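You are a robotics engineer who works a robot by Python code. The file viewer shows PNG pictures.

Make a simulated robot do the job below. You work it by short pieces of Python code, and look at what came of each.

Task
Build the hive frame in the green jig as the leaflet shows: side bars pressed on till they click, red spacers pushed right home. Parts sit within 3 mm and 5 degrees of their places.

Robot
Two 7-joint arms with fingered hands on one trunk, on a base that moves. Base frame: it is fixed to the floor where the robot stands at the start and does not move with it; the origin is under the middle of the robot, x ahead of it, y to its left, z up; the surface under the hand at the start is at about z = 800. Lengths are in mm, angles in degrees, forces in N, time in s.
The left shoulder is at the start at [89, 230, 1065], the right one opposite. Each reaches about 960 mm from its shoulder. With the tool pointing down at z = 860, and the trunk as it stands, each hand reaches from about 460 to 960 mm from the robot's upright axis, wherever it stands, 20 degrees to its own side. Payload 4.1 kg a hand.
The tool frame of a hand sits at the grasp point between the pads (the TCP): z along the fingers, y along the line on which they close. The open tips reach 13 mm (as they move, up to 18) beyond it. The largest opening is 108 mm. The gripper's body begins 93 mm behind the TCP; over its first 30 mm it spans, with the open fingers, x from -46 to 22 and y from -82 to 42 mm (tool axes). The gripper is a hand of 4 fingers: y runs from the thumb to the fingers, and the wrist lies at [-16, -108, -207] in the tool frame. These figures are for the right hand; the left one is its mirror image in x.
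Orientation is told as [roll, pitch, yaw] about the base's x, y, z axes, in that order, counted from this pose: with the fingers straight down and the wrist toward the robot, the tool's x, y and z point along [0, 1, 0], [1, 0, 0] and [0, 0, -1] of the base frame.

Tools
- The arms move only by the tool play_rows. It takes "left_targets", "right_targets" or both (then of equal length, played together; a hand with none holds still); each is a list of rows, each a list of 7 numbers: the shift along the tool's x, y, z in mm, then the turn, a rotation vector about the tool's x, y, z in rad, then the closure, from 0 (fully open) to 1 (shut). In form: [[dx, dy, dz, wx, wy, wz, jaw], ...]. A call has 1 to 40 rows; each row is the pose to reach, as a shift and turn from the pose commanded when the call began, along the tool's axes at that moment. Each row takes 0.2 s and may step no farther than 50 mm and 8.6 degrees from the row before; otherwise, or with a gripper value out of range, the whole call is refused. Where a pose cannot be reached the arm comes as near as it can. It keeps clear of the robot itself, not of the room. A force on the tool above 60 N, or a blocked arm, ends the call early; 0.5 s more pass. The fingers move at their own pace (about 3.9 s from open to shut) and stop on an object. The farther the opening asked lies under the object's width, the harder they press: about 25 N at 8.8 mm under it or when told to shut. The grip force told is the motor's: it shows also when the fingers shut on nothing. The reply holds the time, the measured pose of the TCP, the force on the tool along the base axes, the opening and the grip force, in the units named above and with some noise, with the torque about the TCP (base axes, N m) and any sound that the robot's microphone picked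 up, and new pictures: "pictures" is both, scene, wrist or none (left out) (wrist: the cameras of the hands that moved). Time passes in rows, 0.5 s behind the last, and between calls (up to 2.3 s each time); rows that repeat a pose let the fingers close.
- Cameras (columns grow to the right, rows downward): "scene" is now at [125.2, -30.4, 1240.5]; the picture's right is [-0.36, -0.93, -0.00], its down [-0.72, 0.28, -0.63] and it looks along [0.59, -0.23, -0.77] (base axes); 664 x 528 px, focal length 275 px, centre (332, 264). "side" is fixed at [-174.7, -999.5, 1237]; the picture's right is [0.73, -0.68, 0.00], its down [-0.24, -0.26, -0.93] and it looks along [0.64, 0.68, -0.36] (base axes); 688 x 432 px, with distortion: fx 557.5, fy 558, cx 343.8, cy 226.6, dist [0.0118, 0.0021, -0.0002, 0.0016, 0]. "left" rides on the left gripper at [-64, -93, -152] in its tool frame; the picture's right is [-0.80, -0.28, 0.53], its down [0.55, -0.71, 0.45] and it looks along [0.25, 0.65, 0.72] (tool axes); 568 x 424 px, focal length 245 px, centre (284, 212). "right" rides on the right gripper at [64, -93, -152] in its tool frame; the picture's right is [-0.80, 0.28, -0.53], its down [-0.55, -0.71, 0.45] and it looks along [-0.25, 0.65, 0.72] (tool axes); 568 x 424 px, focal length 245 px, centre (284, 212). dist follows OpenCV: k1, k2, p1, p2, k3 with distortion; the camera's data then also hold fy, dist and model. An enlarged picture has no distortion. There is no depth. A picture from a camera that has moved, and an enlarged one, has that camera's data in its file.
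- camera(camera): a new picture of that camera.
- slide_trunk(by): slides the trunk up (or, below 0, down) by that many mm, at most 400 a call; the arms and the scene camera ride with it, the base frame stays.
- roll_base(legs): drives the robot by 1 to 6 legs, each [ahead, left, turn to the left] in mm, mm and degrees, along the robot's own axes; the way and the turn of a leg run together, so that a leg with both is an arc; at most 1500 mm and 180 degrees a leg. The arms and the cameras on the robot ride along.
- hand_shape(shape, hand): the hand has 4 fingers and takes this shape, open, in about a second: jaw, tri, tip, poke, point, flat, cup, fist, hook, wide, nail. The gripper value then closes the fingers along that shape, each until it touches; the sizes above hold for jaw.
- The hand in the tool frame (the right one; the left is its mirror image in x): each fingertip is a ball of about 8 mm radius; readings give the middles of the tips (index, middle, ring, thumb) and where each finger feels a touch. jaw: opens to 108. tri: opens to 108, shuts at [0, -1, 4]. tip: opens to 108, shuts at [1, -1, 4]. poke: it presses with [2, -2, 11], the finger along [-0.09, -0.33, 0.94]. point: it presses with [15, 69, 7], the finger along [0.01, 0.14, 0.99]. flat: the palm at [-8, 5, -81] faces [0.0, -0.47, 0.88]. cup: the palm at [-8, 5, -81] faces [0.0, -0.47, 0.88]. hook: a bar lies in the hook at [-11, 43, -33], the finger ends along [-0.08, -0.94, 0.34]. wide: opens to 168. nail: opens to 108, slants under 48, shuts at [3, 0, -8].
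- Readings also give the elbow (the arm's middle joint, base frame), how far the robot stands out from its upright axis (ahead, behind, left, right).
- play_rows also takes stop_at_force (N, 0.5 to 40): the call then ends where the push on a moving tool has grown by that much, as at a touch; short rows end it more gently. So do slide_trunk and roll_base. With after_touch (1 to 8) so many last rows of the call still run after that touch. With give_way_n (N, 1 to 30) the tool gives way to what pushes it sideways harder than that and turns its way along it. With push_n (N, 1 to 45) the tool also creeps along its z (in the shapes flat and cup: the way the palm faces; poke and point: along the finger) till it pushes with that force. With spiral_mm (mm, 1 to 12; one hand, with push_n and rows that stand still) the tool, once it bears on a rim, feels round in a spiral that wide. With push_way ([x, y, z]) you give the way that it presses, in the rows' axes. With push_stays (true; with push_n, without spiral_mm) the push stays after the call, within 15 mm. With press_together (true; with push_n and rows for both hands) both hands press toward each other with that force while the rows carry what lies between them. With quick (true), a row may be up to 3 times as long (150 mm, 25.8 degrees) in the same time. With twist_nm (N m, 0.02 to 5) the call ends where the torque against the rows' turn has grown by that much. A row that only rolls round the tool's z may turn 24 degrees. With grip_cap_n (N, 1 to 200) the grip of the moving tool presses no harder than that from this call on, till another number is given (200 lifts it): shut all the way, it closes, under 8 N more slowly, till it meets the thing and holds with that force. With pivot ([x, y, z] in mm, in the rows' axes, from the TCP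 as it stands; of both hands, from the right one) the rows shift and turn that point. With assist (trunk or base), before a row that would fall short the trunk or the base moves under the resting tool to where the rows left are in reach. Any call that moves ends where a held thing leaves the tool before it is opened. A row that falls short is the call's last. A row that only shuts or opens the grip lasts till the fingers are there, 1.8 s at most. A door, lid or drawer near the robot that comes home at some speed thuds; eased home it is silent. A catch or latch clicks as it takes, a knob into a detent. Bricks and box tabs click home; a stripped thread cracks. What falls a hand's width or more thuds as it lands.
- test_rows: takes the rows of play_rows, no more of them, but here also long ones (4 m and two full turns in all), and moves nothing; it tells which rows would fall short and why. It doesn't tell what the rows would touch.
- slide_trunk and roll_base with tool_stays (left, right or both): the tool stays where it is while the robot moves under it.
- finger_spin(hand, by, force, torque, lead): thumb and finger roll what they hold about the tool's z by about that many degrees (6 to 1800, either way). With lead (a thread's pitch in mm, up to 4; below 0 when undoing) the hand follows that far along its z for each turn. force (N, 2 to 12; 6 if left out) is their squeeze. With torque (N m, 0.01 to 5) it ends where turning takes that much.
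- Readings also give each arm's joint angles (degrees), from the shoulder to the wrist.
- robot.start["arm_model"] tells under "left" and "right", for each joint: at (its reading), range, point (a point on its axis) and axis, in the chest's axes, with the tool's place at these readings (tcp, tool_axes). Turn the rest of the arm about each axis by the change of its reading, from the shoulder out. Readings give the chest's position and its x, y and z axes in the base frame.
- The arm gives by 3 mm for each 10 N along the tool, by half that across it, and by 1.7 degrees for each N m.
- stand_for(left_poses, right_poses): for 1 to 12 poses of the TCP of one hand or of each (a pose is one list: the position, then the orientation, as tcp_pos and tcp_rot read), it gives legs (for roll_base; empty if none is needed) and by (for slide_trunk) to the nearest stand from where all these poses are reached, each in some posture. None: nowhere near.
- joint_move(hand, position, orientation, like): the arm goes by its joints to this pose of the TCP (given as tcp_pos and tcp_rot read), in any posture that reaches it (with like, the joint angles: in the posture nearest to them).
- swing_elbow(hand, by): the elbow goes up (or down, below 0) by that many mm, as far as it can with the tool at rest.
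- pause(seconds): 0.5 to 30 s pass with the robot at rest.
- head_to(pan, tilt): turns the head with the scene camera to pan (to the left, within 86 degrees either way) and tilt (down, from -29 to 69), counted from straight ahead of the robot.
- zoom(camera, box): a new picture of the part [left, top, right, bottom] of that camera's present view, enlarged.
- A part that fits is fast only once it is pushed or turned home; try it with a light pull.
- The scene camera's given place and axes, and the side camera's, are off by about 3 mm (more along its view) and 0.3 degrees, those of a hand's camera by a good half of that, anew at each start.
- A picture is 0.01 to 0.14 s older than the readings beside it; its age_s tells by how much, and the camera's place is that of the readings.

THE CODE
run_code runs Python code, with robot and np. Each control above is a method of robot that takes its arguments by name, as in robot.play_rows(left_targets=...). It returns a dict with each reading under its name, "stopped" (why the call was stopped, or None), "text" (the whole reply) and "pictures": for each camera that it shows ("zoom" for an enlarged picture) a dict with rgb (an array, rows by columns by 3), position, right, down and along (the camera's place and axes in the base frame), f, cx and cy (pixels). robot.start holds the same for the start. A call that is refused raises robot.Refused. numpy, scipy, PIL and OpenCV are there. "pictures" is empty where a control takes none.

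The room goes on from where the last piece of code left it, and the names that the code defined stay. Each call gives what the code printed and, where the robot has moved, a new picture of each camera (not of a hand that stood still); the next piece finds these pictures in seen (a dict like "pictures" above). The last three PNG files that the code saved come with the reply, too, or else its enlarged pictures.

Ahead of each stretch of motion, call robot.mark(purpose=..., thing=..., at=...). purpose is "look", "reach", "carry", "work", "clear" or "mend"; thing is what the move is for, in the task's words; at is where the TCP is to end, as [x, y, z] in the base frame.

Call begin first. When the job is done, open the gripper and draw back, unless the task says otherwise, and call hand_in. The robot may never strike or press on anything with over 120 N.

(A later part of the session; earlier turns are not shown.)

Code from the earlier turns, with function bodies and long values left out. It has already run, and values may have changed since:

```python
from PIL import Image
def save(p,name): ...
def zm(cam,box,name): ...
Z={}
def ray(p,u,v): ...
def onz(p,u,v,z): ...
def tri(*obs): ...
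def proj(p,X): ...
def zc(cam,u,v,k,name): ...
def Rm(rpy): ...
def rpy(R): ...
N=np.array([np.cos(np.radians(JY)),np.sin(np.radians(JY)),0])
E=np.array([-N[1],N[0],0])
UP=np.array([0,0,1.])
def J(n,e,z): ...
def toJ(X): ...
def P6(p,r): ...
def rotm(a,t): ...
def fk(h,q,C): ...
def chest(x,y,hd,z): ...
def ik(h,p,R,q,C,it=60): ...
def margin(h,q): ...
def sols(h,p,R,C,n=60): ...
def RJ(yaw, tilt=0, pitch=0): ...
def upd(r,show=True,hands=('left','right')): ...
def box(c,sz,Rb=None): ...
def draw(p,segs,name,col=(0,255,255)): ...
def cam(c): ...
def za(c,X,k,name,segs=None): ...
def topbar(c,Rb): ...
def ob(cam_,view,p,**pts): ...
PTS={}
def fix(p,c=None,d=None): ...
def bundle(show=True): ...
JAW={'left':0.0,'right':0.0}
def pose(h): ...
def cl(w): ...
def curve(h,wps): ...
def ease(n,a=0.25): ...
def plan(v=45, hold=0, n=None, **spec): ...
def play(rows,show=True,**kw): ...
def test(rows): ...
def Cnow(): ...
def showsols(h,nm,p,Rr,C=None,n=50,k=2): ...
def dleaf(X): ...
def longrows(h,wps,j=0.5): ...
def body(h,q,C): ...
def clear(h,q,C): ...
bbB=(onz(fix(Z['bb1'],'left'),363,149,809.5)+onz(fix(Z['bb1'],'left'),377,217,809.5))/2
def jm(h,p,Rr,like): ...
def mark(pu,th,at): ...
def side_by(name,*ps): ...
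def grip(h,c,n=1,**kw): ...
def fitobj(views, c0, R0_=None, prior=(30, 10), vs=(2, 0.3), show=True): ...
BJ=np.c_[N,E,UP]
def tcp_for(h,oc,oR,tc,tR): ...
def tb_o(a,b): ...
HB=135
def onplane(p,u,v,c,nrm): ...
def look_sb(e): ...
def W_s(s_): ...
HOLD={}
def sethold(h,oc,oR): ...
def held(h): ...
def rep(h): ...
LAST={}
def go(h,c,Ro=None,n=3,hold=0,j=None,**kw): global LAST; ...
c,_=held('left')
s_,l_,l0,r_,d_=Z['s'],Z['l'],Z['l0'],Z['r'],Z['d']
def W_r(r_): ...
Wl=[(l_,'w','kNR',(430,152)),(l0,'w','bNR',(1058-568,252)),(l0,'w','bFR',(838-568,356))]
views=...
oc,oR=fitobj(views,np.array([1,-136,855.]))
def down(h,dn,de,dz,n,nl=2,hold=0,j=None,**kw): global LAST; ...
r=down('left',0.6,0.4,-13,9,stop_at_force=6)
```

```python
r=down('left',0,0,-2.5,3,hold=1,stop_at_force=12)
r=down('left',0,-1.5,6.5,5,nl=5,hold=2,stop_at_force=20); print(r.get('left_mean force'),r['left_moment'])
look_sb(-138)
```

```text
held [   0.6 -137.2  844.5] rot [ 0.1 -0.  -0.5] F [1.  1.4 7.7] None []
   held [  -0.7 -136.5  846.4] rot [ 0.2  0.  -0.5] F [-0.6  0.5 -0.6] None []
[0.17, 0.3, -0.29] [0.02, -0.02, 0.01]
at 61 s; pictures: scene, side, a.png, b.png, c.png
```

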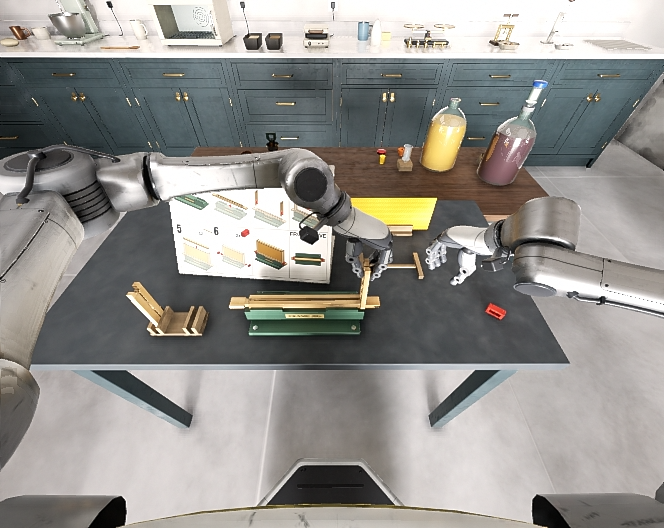

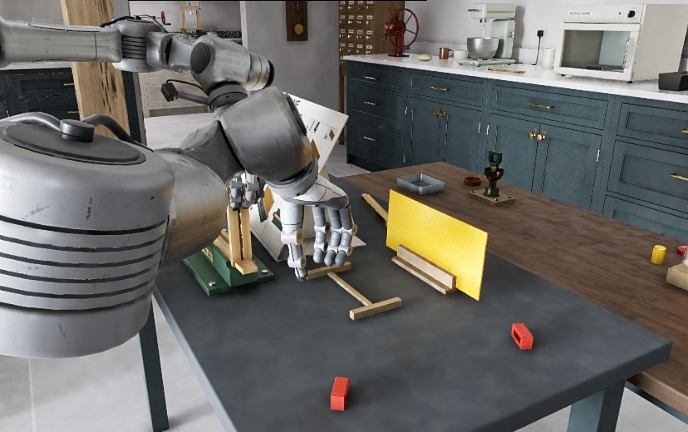

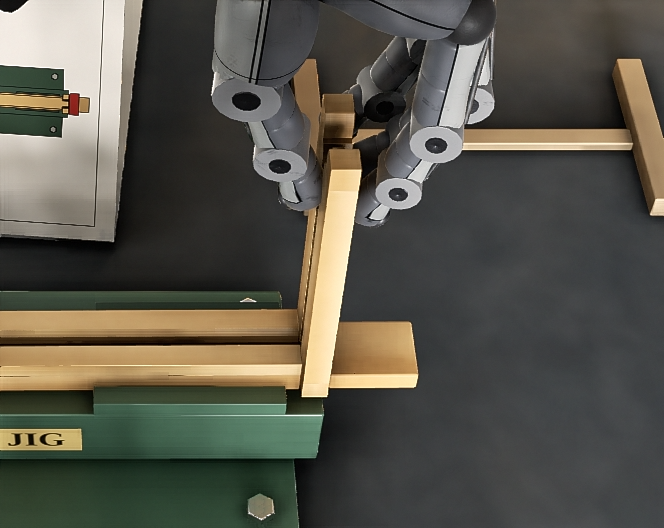

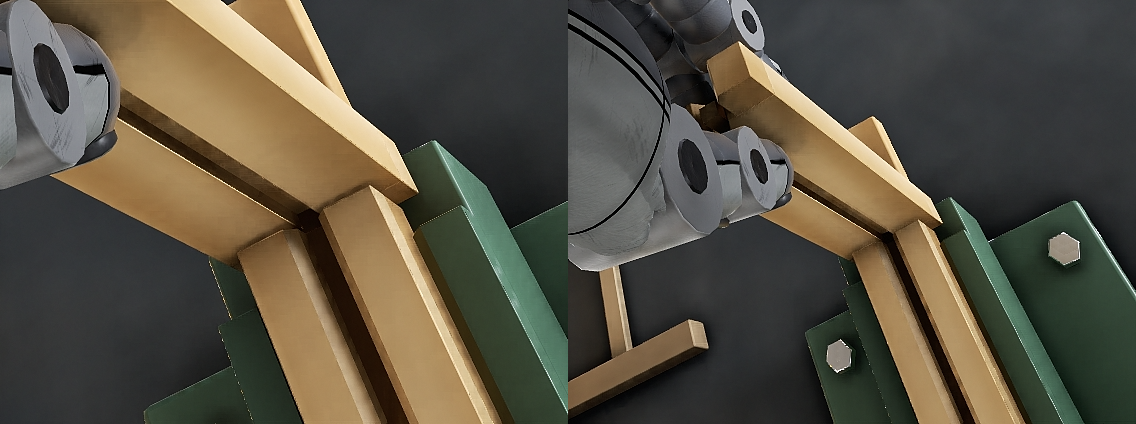

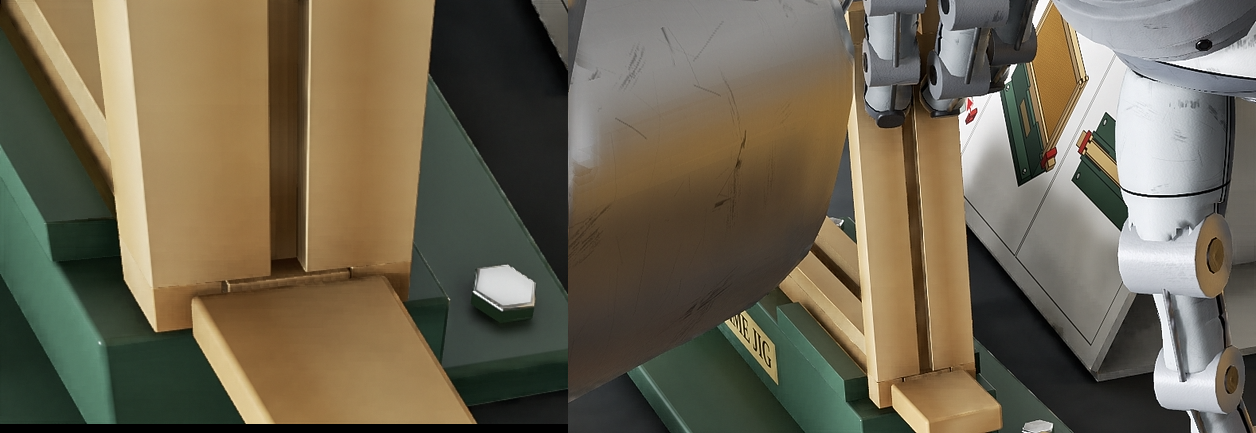

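```python
r=down('left',0,0,-2.5,2)
mark('clear','side bar',J(0,-138,1005))
r=grip('left',cl(30),show=False); HOLD.pop('left')
p,Rr=pose('left')
rows=plan(left=([(p+[0,0,22],Rr),(p+[0,0,48],Rr),(J(-5,-70,1015),RJ(-90)),(J(-28,315,995),RJ(-90)),(J(-29.5,337,962),RJ(-90))],None),v=34)
t=test(rows)
if 'short' not in t['text']:
    mark('reach','side bar',J(-29.5,337,920))
    r=play(rows)
    Z['l8']=za('left',J(-29.6,337,945),3,'b.png')
    for k in ('c1','c2','c3'): print(k,proj(fix(Z['l8']),PTS[k]))
    Z['j3']=za('scene',J(0,-3,890),4,'a.png')
```

```text
held [  -1.  -138.8  843.7] rot [ 0.2  0.1 -0.5] F [ 1.1 -0.6  0.1] None []
  tips [[-8.7, 23.1, 3.2], [8.4, 23.5, 4.1], [27.8, 22.8, 0.2], [1.1, -24.8, 3.2]]
20 rows: every row is in reach
left fingertips at the last pose, as now bent (base frame): [[347.0, 186.0, 959.0], [365.0, 182.0, 959.0], [382.0, 177.0, 963.0], [368.0, 229.0, 960.0]]
t 68.2 stopped: None
  left J [-30.1 338.1 962.3] rot [0.2, 0.1, -103.4] F(n,e,z) [-0.5  0.3  0.2] M [-0.01, -0.03, -0.02] w 28.7 gf 0.0 q [ 44.  95. -60.  98. -45.  66.  90.]
  * left joints allow a turn about the tool's z of [280.0, -60.0]
c1 [[332.  165.7]]
c2 [[346.7 195.4]]
c3 [[234.1 226.5]]
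at 68 s; pictures: scene, left, side, b.png, a.png
```

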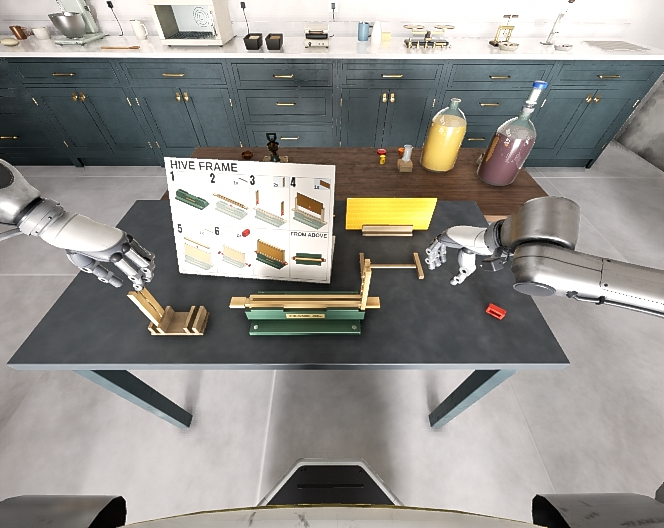

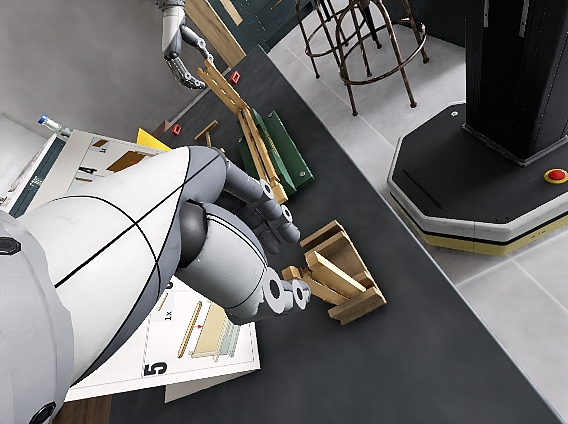

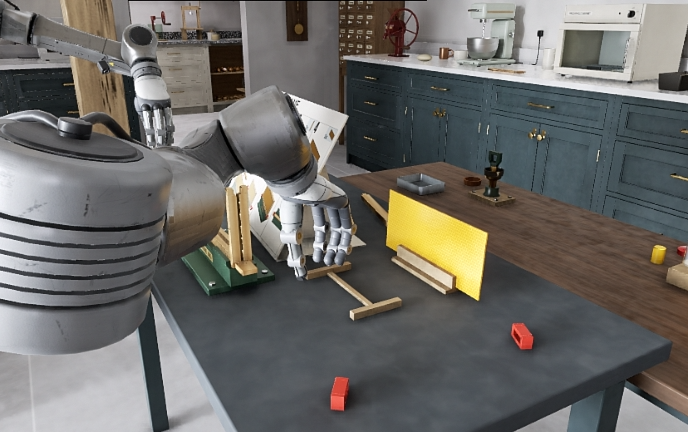

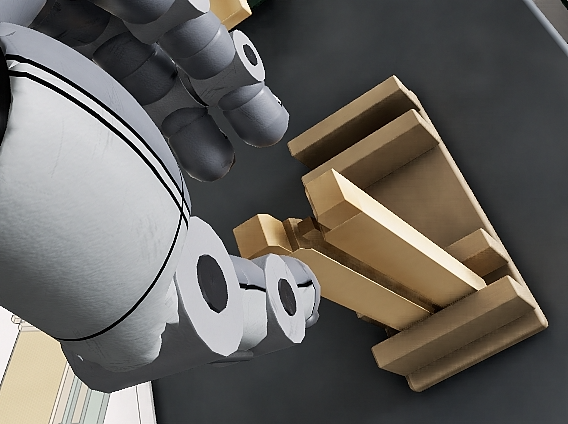

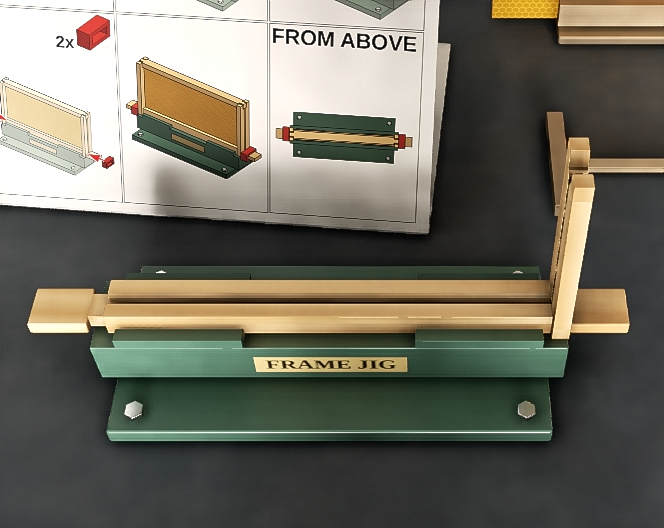

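```python
r=play(plan(left=([(J(-29.5,337,920),RJ(-90))],None),n=6))
r=grip('left',1.0,grip_cap_n=10)
p,Rr=pose('left')
rows=plan(left=([(p+[0,0,20],Rr),(p+[0,0,45],Rr),(J(-22,285,992),RJ(-90)),(J(0,155,992),RJ(-90)),(J(1,132,978),RJ(-90))],None),v=24)
t=test(rows)
if 'short' not in t['text'] and r['left_grip_force']>6:
    mark('carry','side bar',J(1,131.3,956))
    r=play(rows); print(r['left_fingertips'])
    look_sb(131)
```

```text
t 69.7 stopped: None
  left J [-30.4 338.6 921.1] rot [0.1, 0.0, -103.3] F(n,e,z) [-0.1 -0.2 -0.4] M [-0.01, 0.01, 0.0] w 28.7 gf 0.0 q [ 41.  92. -61.  97. -46.  63.  88.]
  * left joints allow a turn about the tool's z of [280.0, -50.0]
t 71.6 stopped: None
  left J [-30.4 338.3 921.4] rot [0.1, 0.0, -103.3] F(n,e,z) [ 0.4 -0.   0.5] M [0.02, 0.01, 0.03] w 4.1 gf 9.6 q [ 41.  92. -61.  97. -46.  63.  88.]
  * left_mean force [0.08, -0.07, 0.39]
  * left_touch [[-8.6, 4.5, 5.1], [9.6, 6.2, 4.0], None, [-0.6, -4.3, 3.1]]
  * right_mean force [0.07, 0.22, -0.32]
  * left joints allow a turn about the tool's z of [280.0, -50.0]
  tips [[-9.0, 10.6, 4.7], [9.6, 12.2, 4.0], [27.1, 4.1, -0.4], [-0.9, -9.9, 2.5]]
14 rows: every row is in reach
left fingertips at the last pose, as now bent (base frame): [[333.0, -11.0, 972.0], [350.0, -17.0, 973.0], [369.0, -13.0, 977.0], [345.0, 7.0, 974.0]]
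t 75.1 stopped: None
  left J [  0.6 130.2 977.6] rot [-0.1, 0.2, -103.7] F(n,e,z) [-1.2 -0.2 -0.7] M [-0.04, -0.02, 0.01] w 4.5 gf 9.8 q [ 62.  74. -64. 107. -62.  59. 126.]
  * left_touch [[-9.0, 3.9, 4.8], [9.6, 5.8, 3.7], None, [-0.4, -4.7, 3.3]]
  * left joints allow a turn about the tool's z of [310.0, -30.0]
[[-9.0, 10.6, 4.7], [9.6, 12.2, 4.0], [27.1, 4.1, -0.4], [-1.0, -11.4, 3.1]]
at 75 s; pictures: scene, left, side, a.png, b.png, c.png
```

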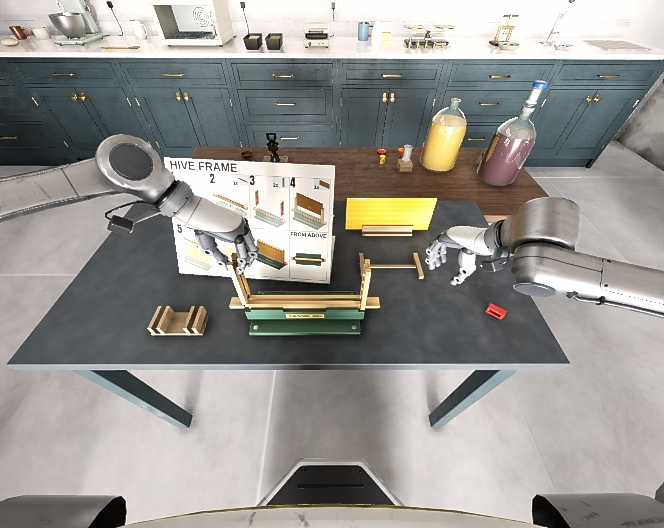

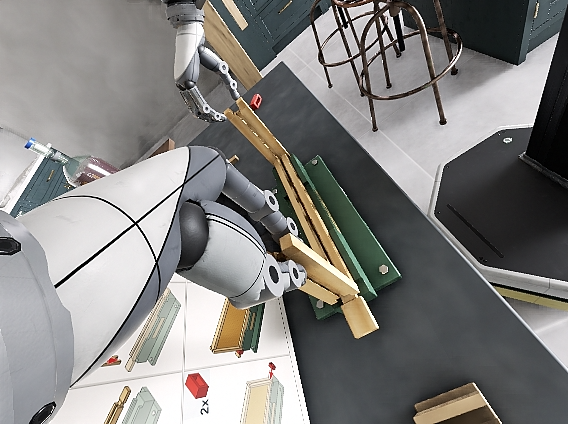

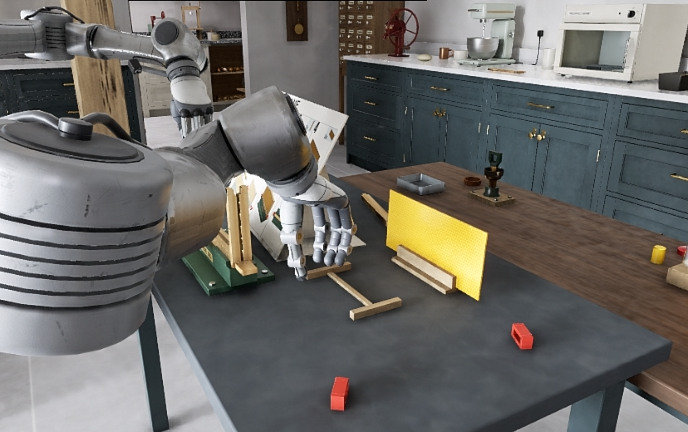

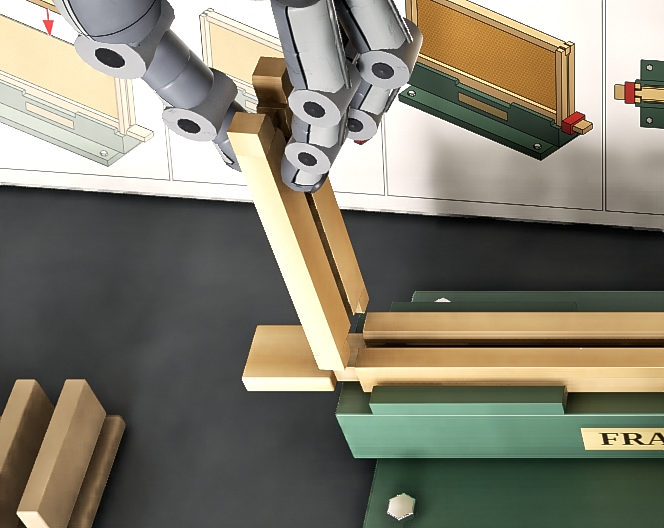

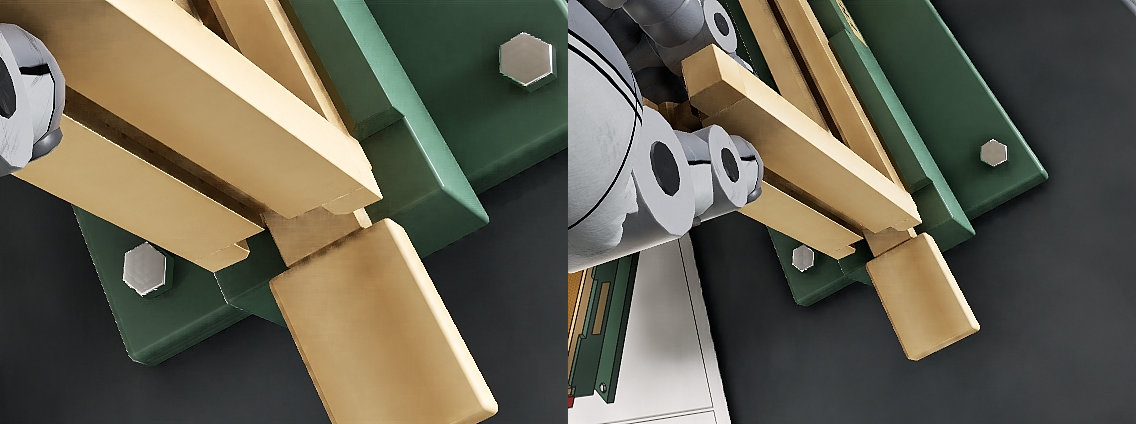

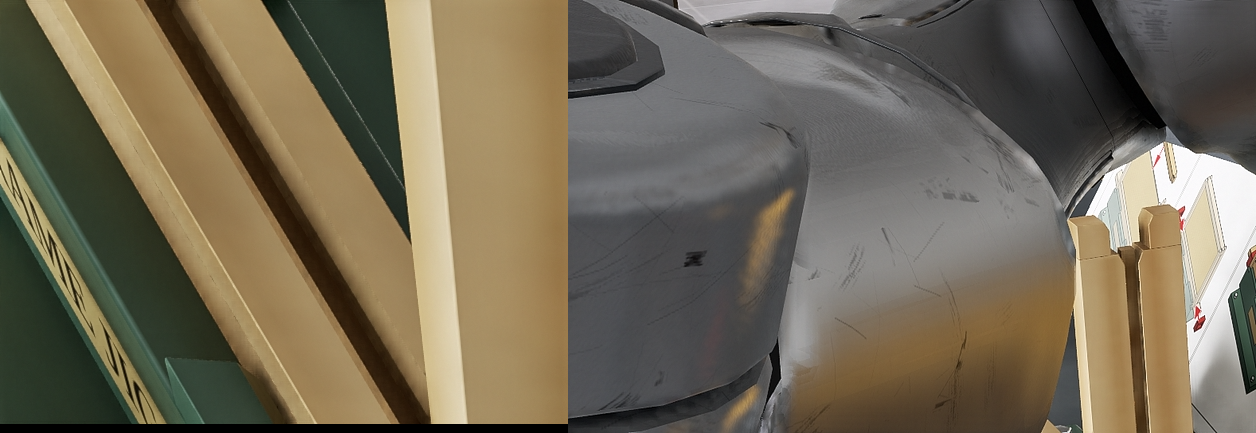

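```python
s_,l_,l0=Z['s'],Z['l'],Z['l0']
Ws=[(s_,'w','kNL',(335,415)),(s_,'w','bNL',(401,505))]
Wl=[(l_,'w','bNL',(526,58)),(l_,'w','kNL',(444,190)),(l_,'w','kFL',(228,305)),(l_,'w','bFL',(144,268)),(seen['left'],'w','bNR',(314.5,161))]
views=[('scene',Ws+[(s_,'o',(-17,5,0),(319,369)),(s_,'o',(-17,-5,0),(345,370)),(s_,'o',(17,-5,0),(369,299)),(s_,'o',(-17,5,HB),(228,132)),(s_,'o',(-17,-5,HB),(259,133)),(s_,'o',(17,5,HB),(260,57))]),
('left',Wl+[(l_,'o',(-17,5,0),(383,199)),(l_,'o',(-17,5,9),(367,187)),(l_,'o',(17,5,9),(196,263)),(l_,'o',(17,5,0),(214,272)),(l0,'o',(-17,-5,HB),(714-568,43)),(l0,'o',(-17,5,HB),(724-568,80))])]
oc,oR=fitobj(views,np.array([1,131,864.])); sethold('left',oc,oR)
views=[('scene',Ws+[(s_,'o',(-13,0,17.5),(356,363)),(s_,'o',(13,0,17.5),(366,312))]),
('left',Wl+[(l_,'o',(-8,11.4,9.5),(361,226)),(l_,'o',(8,11.4,9.5),(287,266))])]
tc,tR=fitobj(views,np.array([1,126,843.5]),prior=(5,5,.3,.1,.1,.3))
```

```text
centre [  0.72 132.7  864.01] rot(n,e,z) [ 1.49  0.27 -4.32] sd [0.26 0.21 0.59 0.15 0.16 0.37] 
 views [ 0.04  0.03  0.04  0.01 -0.    0.02  0.68  0.4   0.11  0.04 -0.09 -0.16] 
 res [[0.3, -1.0], [0.2, 1.0], [-0.7, -0.6], [-0.6, 0.4], [-0.4, -1.1], [-0.1, 0.3], [-0.1, 1.6], [1.4, -0.7], [0.3, 0.3], [0.5, 0.0], [0.3, -0.9], [-1.2, 0.7], [0.5, 1.5], [1.0, -0.8], [-0.1, -1.1], [-2.0, -0.1], [0.6, 1.0], [-0.1, 1.4], [0.2, -0.0]]
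centre [  0.17 126.36 843.54] rot(n,e,z) [-0.    0.01  0.1 ] sd [0.25 0.22 0.28 0.1  0.1  0.29] 
 views [ 0.04  0.01 -0.02 -0.    0.01  0.01  0.68 -0.62  0.05 -0.1  -0.06 -0.02] 
 res [[-0.0, -1.3], [-0.2, 0.7], [-1.3, 3.0], [1.9, -1.8], [-0.2, -0.2], [0.3, 0.1], [0.6, -0.7], [-0.8, 0.5], [0.3, 1.4], [0.4, -0.1], [-0.6, 0.3]]
at 75 s; pictures: none, as the robot has not moved
```

```python
w0=tcp_for('left',oc,oR,J(0.2,132.8,864),BJ); w1=tcp_for('left',oc,oR,J(0.2,132.4,857),BJ)
LAST=r=play(plan(left=([w0,w1],None),n=7),stop_at_force=3,show=False); rep('left'); print(r['left_fingertips'])
def look_sb(e):
    Z['s']=za('scene',J(0,e,905),6,'a.png')
    Z['l']=za('left',J(2,e,860),6,'b.png'); Z['l0']=za('left',J(0,e,885),3,'c.png')
look_sb(131)
```

```text
held [  0.6 132.6 857.6] rot [-0.   0.1  0.3] F [-0.3  0.2  0. ] None []
[[-8.5, 9.0, 4.6], [9.5, 12.2, 4.2], [27.1, 4.1, -0.4], [-0.9, -11.5, 3.5]]
at 77 s; pictures: scene, left, side, a.png, b.png, c.png
```

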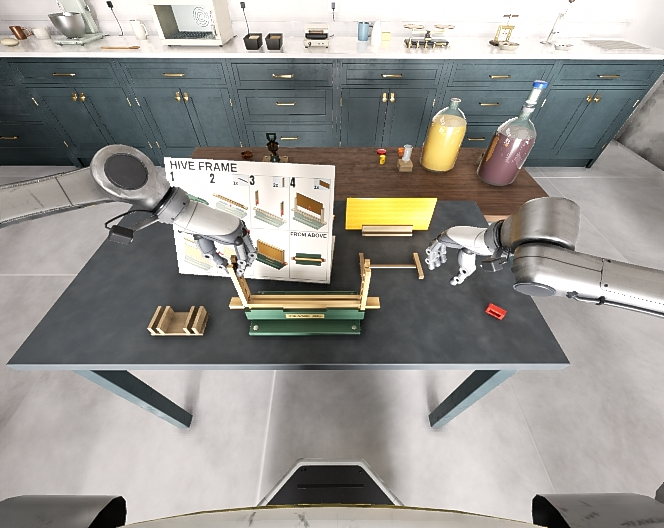

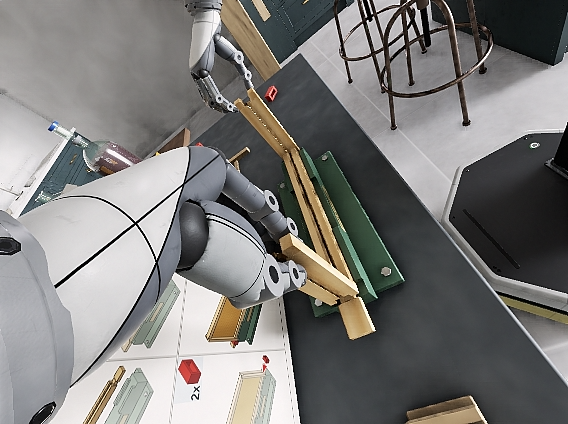

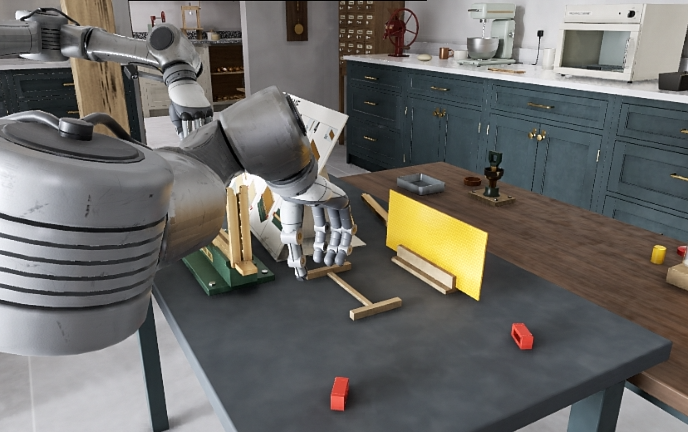

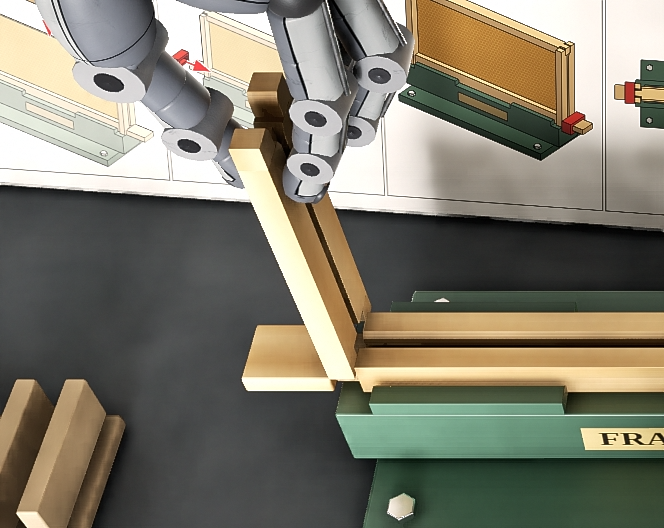

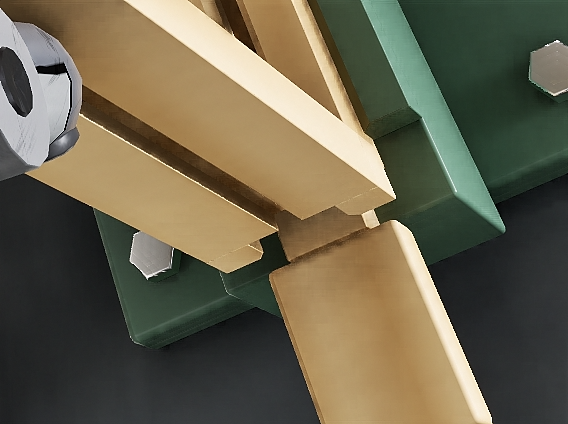

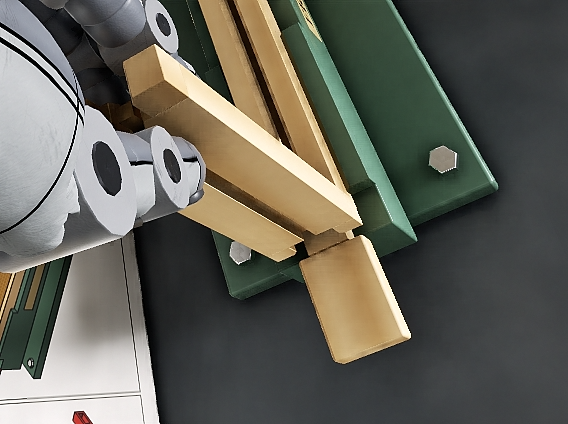

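```python
s_,l_,l0=Z['s'],Z['l'],Z['l0']
Ws=[(s_,'w','kNL',(335,415)),(s_,'w','bNL',(401,505))]
Wl=[(l0,'w','bNL',(443,158)),(l_,'w','kNL',(456,193)),(l_,'w',tc+tR@[-8,11.4,9.5],(368,228)),(l_,'w',tc+tR@[8,11.4,9.5],(289,262)),(seen['left'],'w','bNR',(324,157))]
views=[('scene',Ws+[(s_,'o',(-17,5,0),(329,379)),(s_,'o',(-17,-5,0),(354,379)),(s_,'o',(-17,5,HB),(229,149)),(s_,'o',(-17,-5,HB),(260,149)),(s_,'o',(17,5,HB),(254,73))]),
('left',Wl+[(l_,'o',(-17,5,0),(396,198)),(l_,'o',(-17,5,9),(378,186)),(l_,'o',(17,5,9),(207,263)),(l_,'o',(17,5,0),(226,273)),(l0,'o',(-17,-5,HB),(155,44)),(l0,'o',(-17,5,HB),(164,80))])]
oc,oR=fitobj(views,np.array([1,131,857.])); sethold('left',oc,oR)
d=np.array([0.2,132.0])-toJ(oc)[:2]; print(d)
if np.abs(d).max()<1.3:
    mark('work','side bar',J(0.2,132,957))
    r=down('left',d[0],d[1],842.5-oc[2],10,stop_at_force=7); print(r['left_fingertips'])
    look_sb(131)
```

```text
centre [  1.45 131.77 857.49] rot(n,e,z) [ 0.11 -0.36  0.04] sd [0.25 0.23 0.63 0.16 0.18 0.39] 
 views [ 0.09 -0.08  0.01  0.01  0.01  0.02  0.33  1.12  0.14  0.08 -0.05  0.28] 
 res [[-0.1, -0.3], [-0.2, 1.7], [-0.9, -0.7], [0.3, -0.7], [0.2, 0.4], [0.3, 0.4], [0.4, -0.7], [0.0, 0.3], [1.1, 2.8], [-0.7, -1.8], [-1.1, -0.6], [0.2, 0.9], [0.2, -0.3], [1.2, -0.6], [-1.3, 0.1], [0.2, 0.2], [-0.6, 0.5], [0.9, 0.3]]
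[-1.3  0.2]
   held [ -0.7 131.5 844.6] rot [ 0.  -0.5 -0.2] F [0.9 0.7 5.4] None [('heard', 'snap')]
[[-10.1, 8.8, 5.1], [10.6, 11.0, 3.4], [27.1, 4.1, -0.4], [-0.3, -11.1, 3.1]]
at 79 s; pictures: scene, left, side, a.png, b.png, c.png
```

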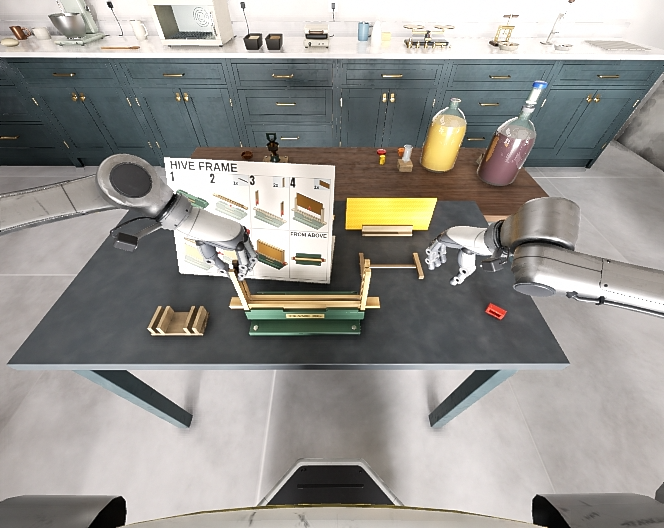

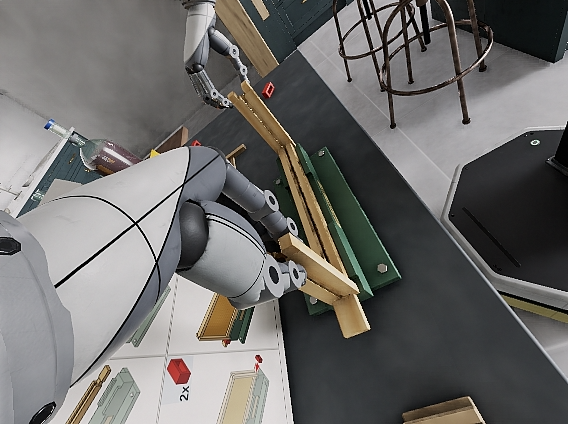

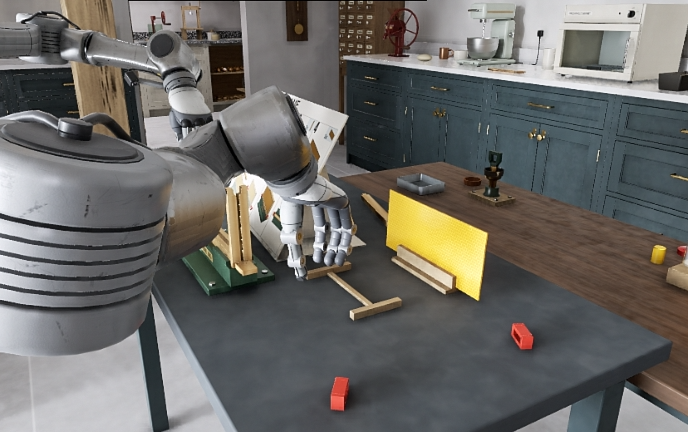

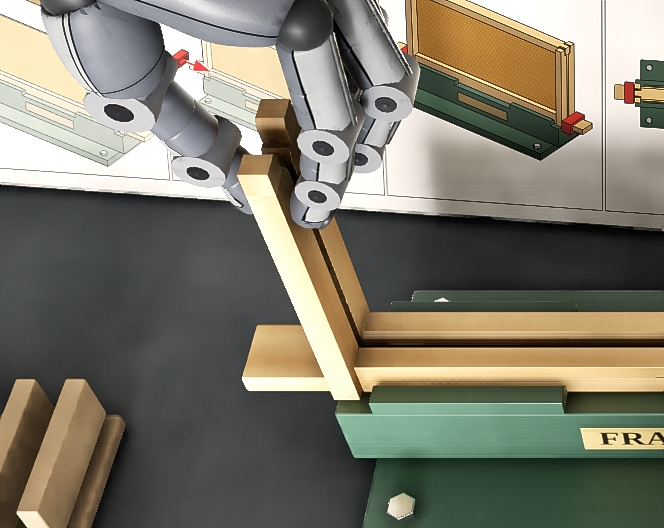

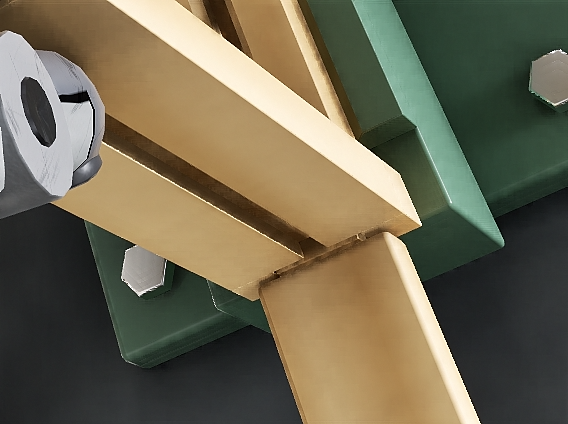

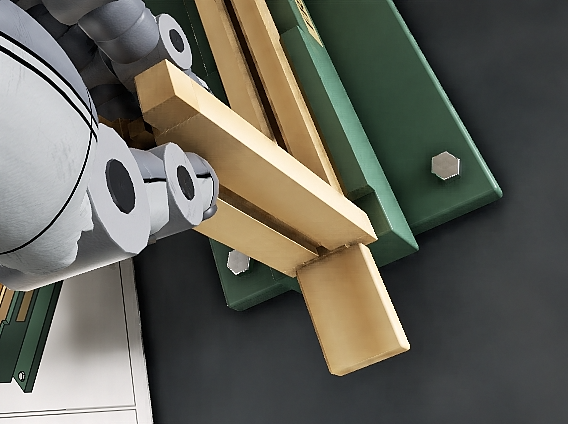

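```python
A0=za('scene',J(0,131,860),6,'a.png')
r=down('left',0,0,5.5,4)
A1=za('scene',J(0,131,860),6,'a.png')
Image.fromarray(np.hstack([A0['rgb'][150:400,200:450],A1['rgb'][150:400,200:450]])).resize((1000,500),Image.BICUBIC).save('a.png')
Z['l']=za('left',J(2,131,860),6,'b.png')
```

```text
held [  0.  130.2 847.8] rot [-0.  -0.3  0. ] F [ 0.2 -0.1 -0.2] None []
at 81 s; pictures: scene, left, side, a.png, b.png
```

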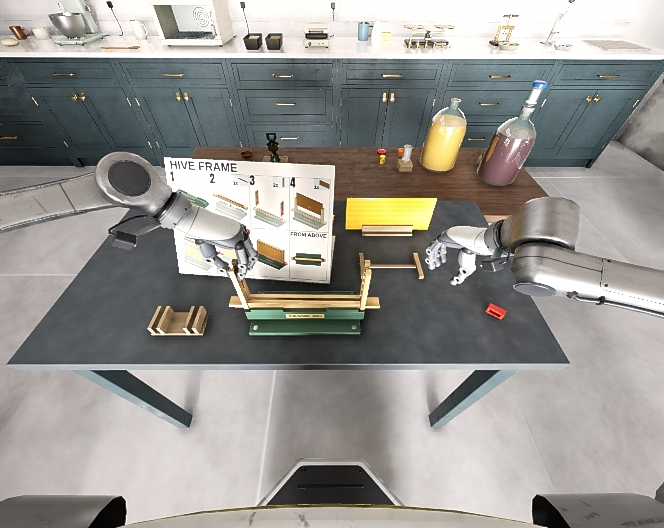

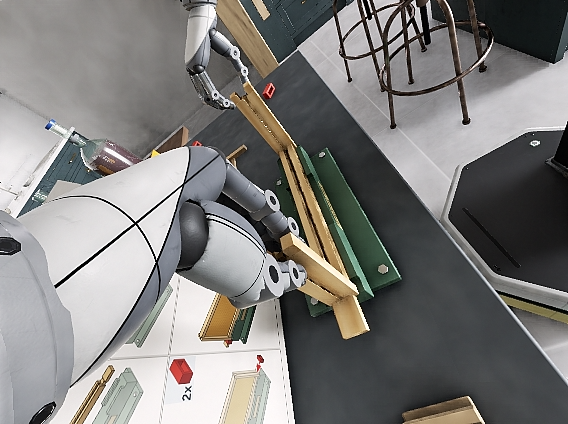

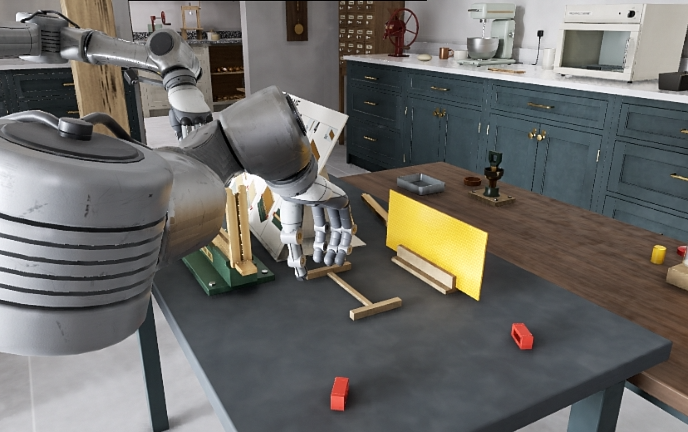

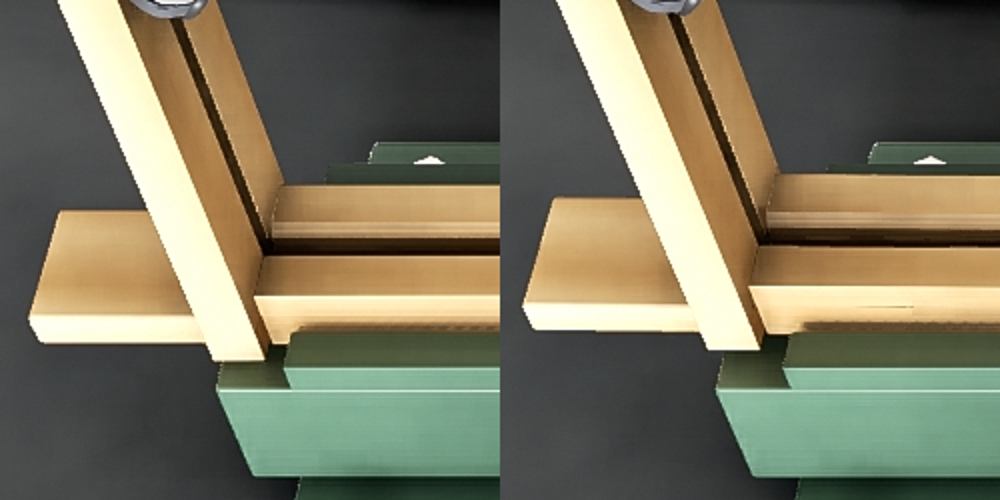

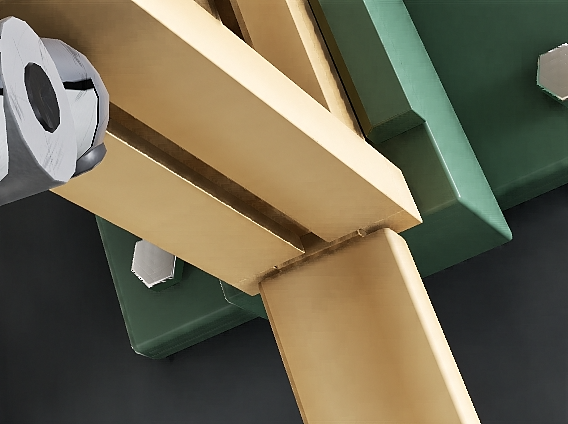

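```python
r=down('left',0,0,-4,3)
mark('clear','side bar',J(50,275,1000))
r=grip('left',cl(30),show=False); HOLD.pop('left')
p,Rr=pose('left')
rows=plan(left=([(p+[0,0,22],Rr),(p+[0,0,48],Rr),(J(15,180,1014),RJ(-90)),(J(50,275,1000),RJ(-90))],None),
          right=([(J(170,-290,965),RJ(15,0,1)),(J(300,-246,962),RJ(1,0,2.7)),(J(316.5,-243,942),RJ(0,0,2.7))],cl(24)),v=28)
t=test(rows)
if 'short' not in t['text']:
    mark('reach','foundation sheet',J(314.8,-243,903))
    r=play(rows); print(r['right_fingertips'])
    Z['r']=za('right',J(314,-200,915),1.8,'b.png')
    for k in ('sTL','sTR','sBL'): print(k,proj(fix(Z['r']),PTS[k]),proj(fix(cam('right'),'right'),PTS[k]))
    Z['j3']=za('scene',J(0,-3,890),4,'a.png')
    Z['l']=za('left',J(0,132,970),6,'c.png')
```

```text
held [  1.5 131.5 845.3] rot [-0.  -0.3  0. ] F [-0.1  0.3  3.3] None []
  tips [[-8.4, 22.7, 3.9], [10.0, 22.8, 4.3], [27.0, 23.3, 0.1], [1.7, -22.9, 3.1]]
14 rows: every row is in reach
left fingertips at the last pose, as now bent (base frame): [[413.0, 106.0, 997.0], [431.0, 102.0, 997.0], [448.0, 98.0, 1001.0], [433.0, 149.0, 998.0]]
right fingertips at the last pose, as now bent (base frame): [[593.0, -439.0, 937.0], [589.0, -457.0, 937.0], [585.0, -475.0, 941.0], [535.0, -436.0, 942.0]]
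t 86.8 stopped: None
  left J [  50.8  276.4 1001. ] rot [-0.1, -0.1, -103.4] F(n,e,z) [-0.3  0.3  0.5] M [0.01, 0.01, -0.01] w 31.1 gf 0.1 q [ 58.  82. -61.  89. -51.  72. 102.]
  right J [ 316.5 -242.5  942.4] rot [-0.1, 2.7, -13.4] F(n,e,z) [0.1 0.2 1. ] M [-0.01, 0.0, -0.02] w 25.6 gf 0.1 q [ 67.  40. -58.  80.  49. -72.  53.]
  * left joints allow a turn about the tool's z of [290.0, -50.0]
  * right joints allow a turn about the tool's z of [80.0, -70.0]
[[9.1, 20.5, 3.4], [-9.9, 20.4, 3.9], [-28.5, 19.6, -0.3], [-1.3, -21.0, 3.1]]
sTL [[89.1 85.3]] [[109.7 175.7]]
sTR [[572.2 377.3]] [[378.1 338. ]]
sBL [[ 84.8 196.8]] [[107.3 237.7]]
at 87 s; pictures: scene, right, left, side, b.png, a.png, c.png
```

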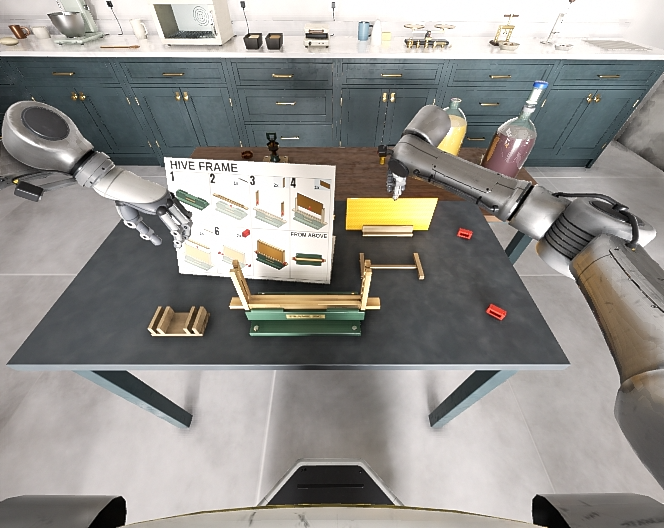

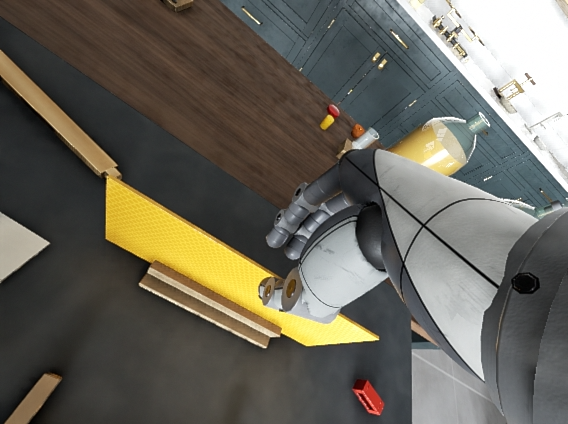

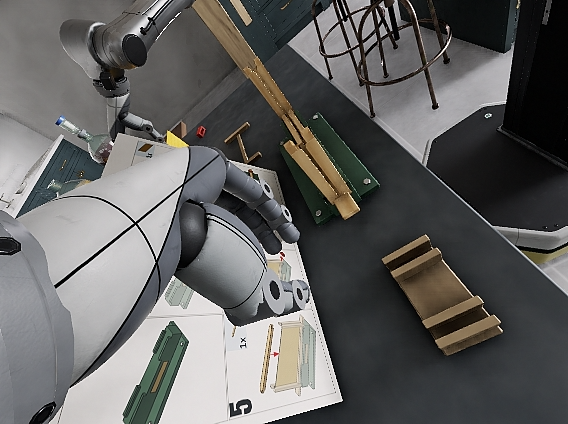

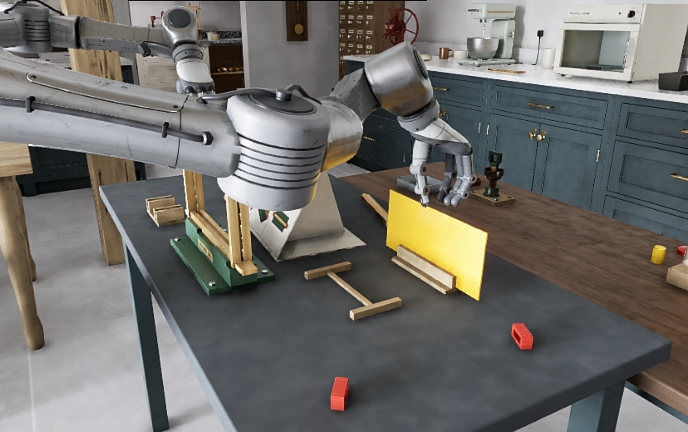

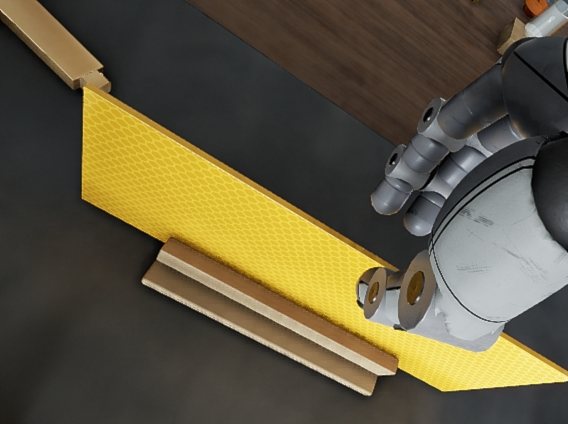

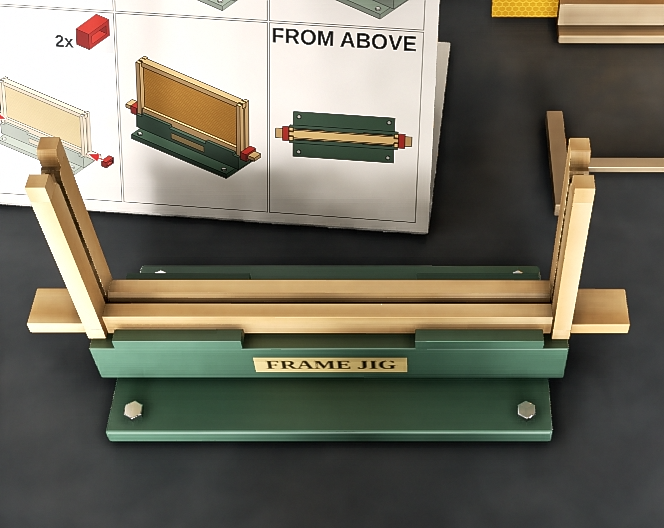

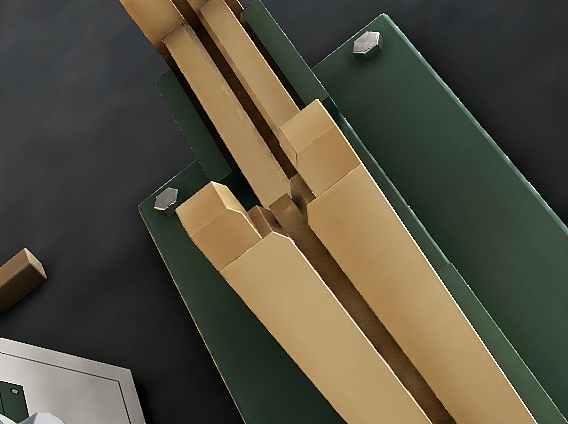

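```python
Z['fl']=Z['l']
Z['fsL']=za('scene',J(0,100,915),6,'a.png'); Z['fsR']=za('scene',J(0,-110,915),6,'a.png'); side_by('a.png',Z['fsL'],Z['fsR'])
Z['fl2']=za('left',J(0,-138,970),6,'b.png'); Z['fl3']=za('left',J(0,130,830),6,'b.png'); side_by('b.png',Z['fl2'],Z['fl3'])
Z['fd']=za('side',J(0,0,910),3,'c.png'); Z['bbr']=za('right',bbB,6,'c.png'); side_by('c.png',Z['bbr'],Z['fd'])
```

```text
at 87 s; pictures: a.png, b.png, c.png
```

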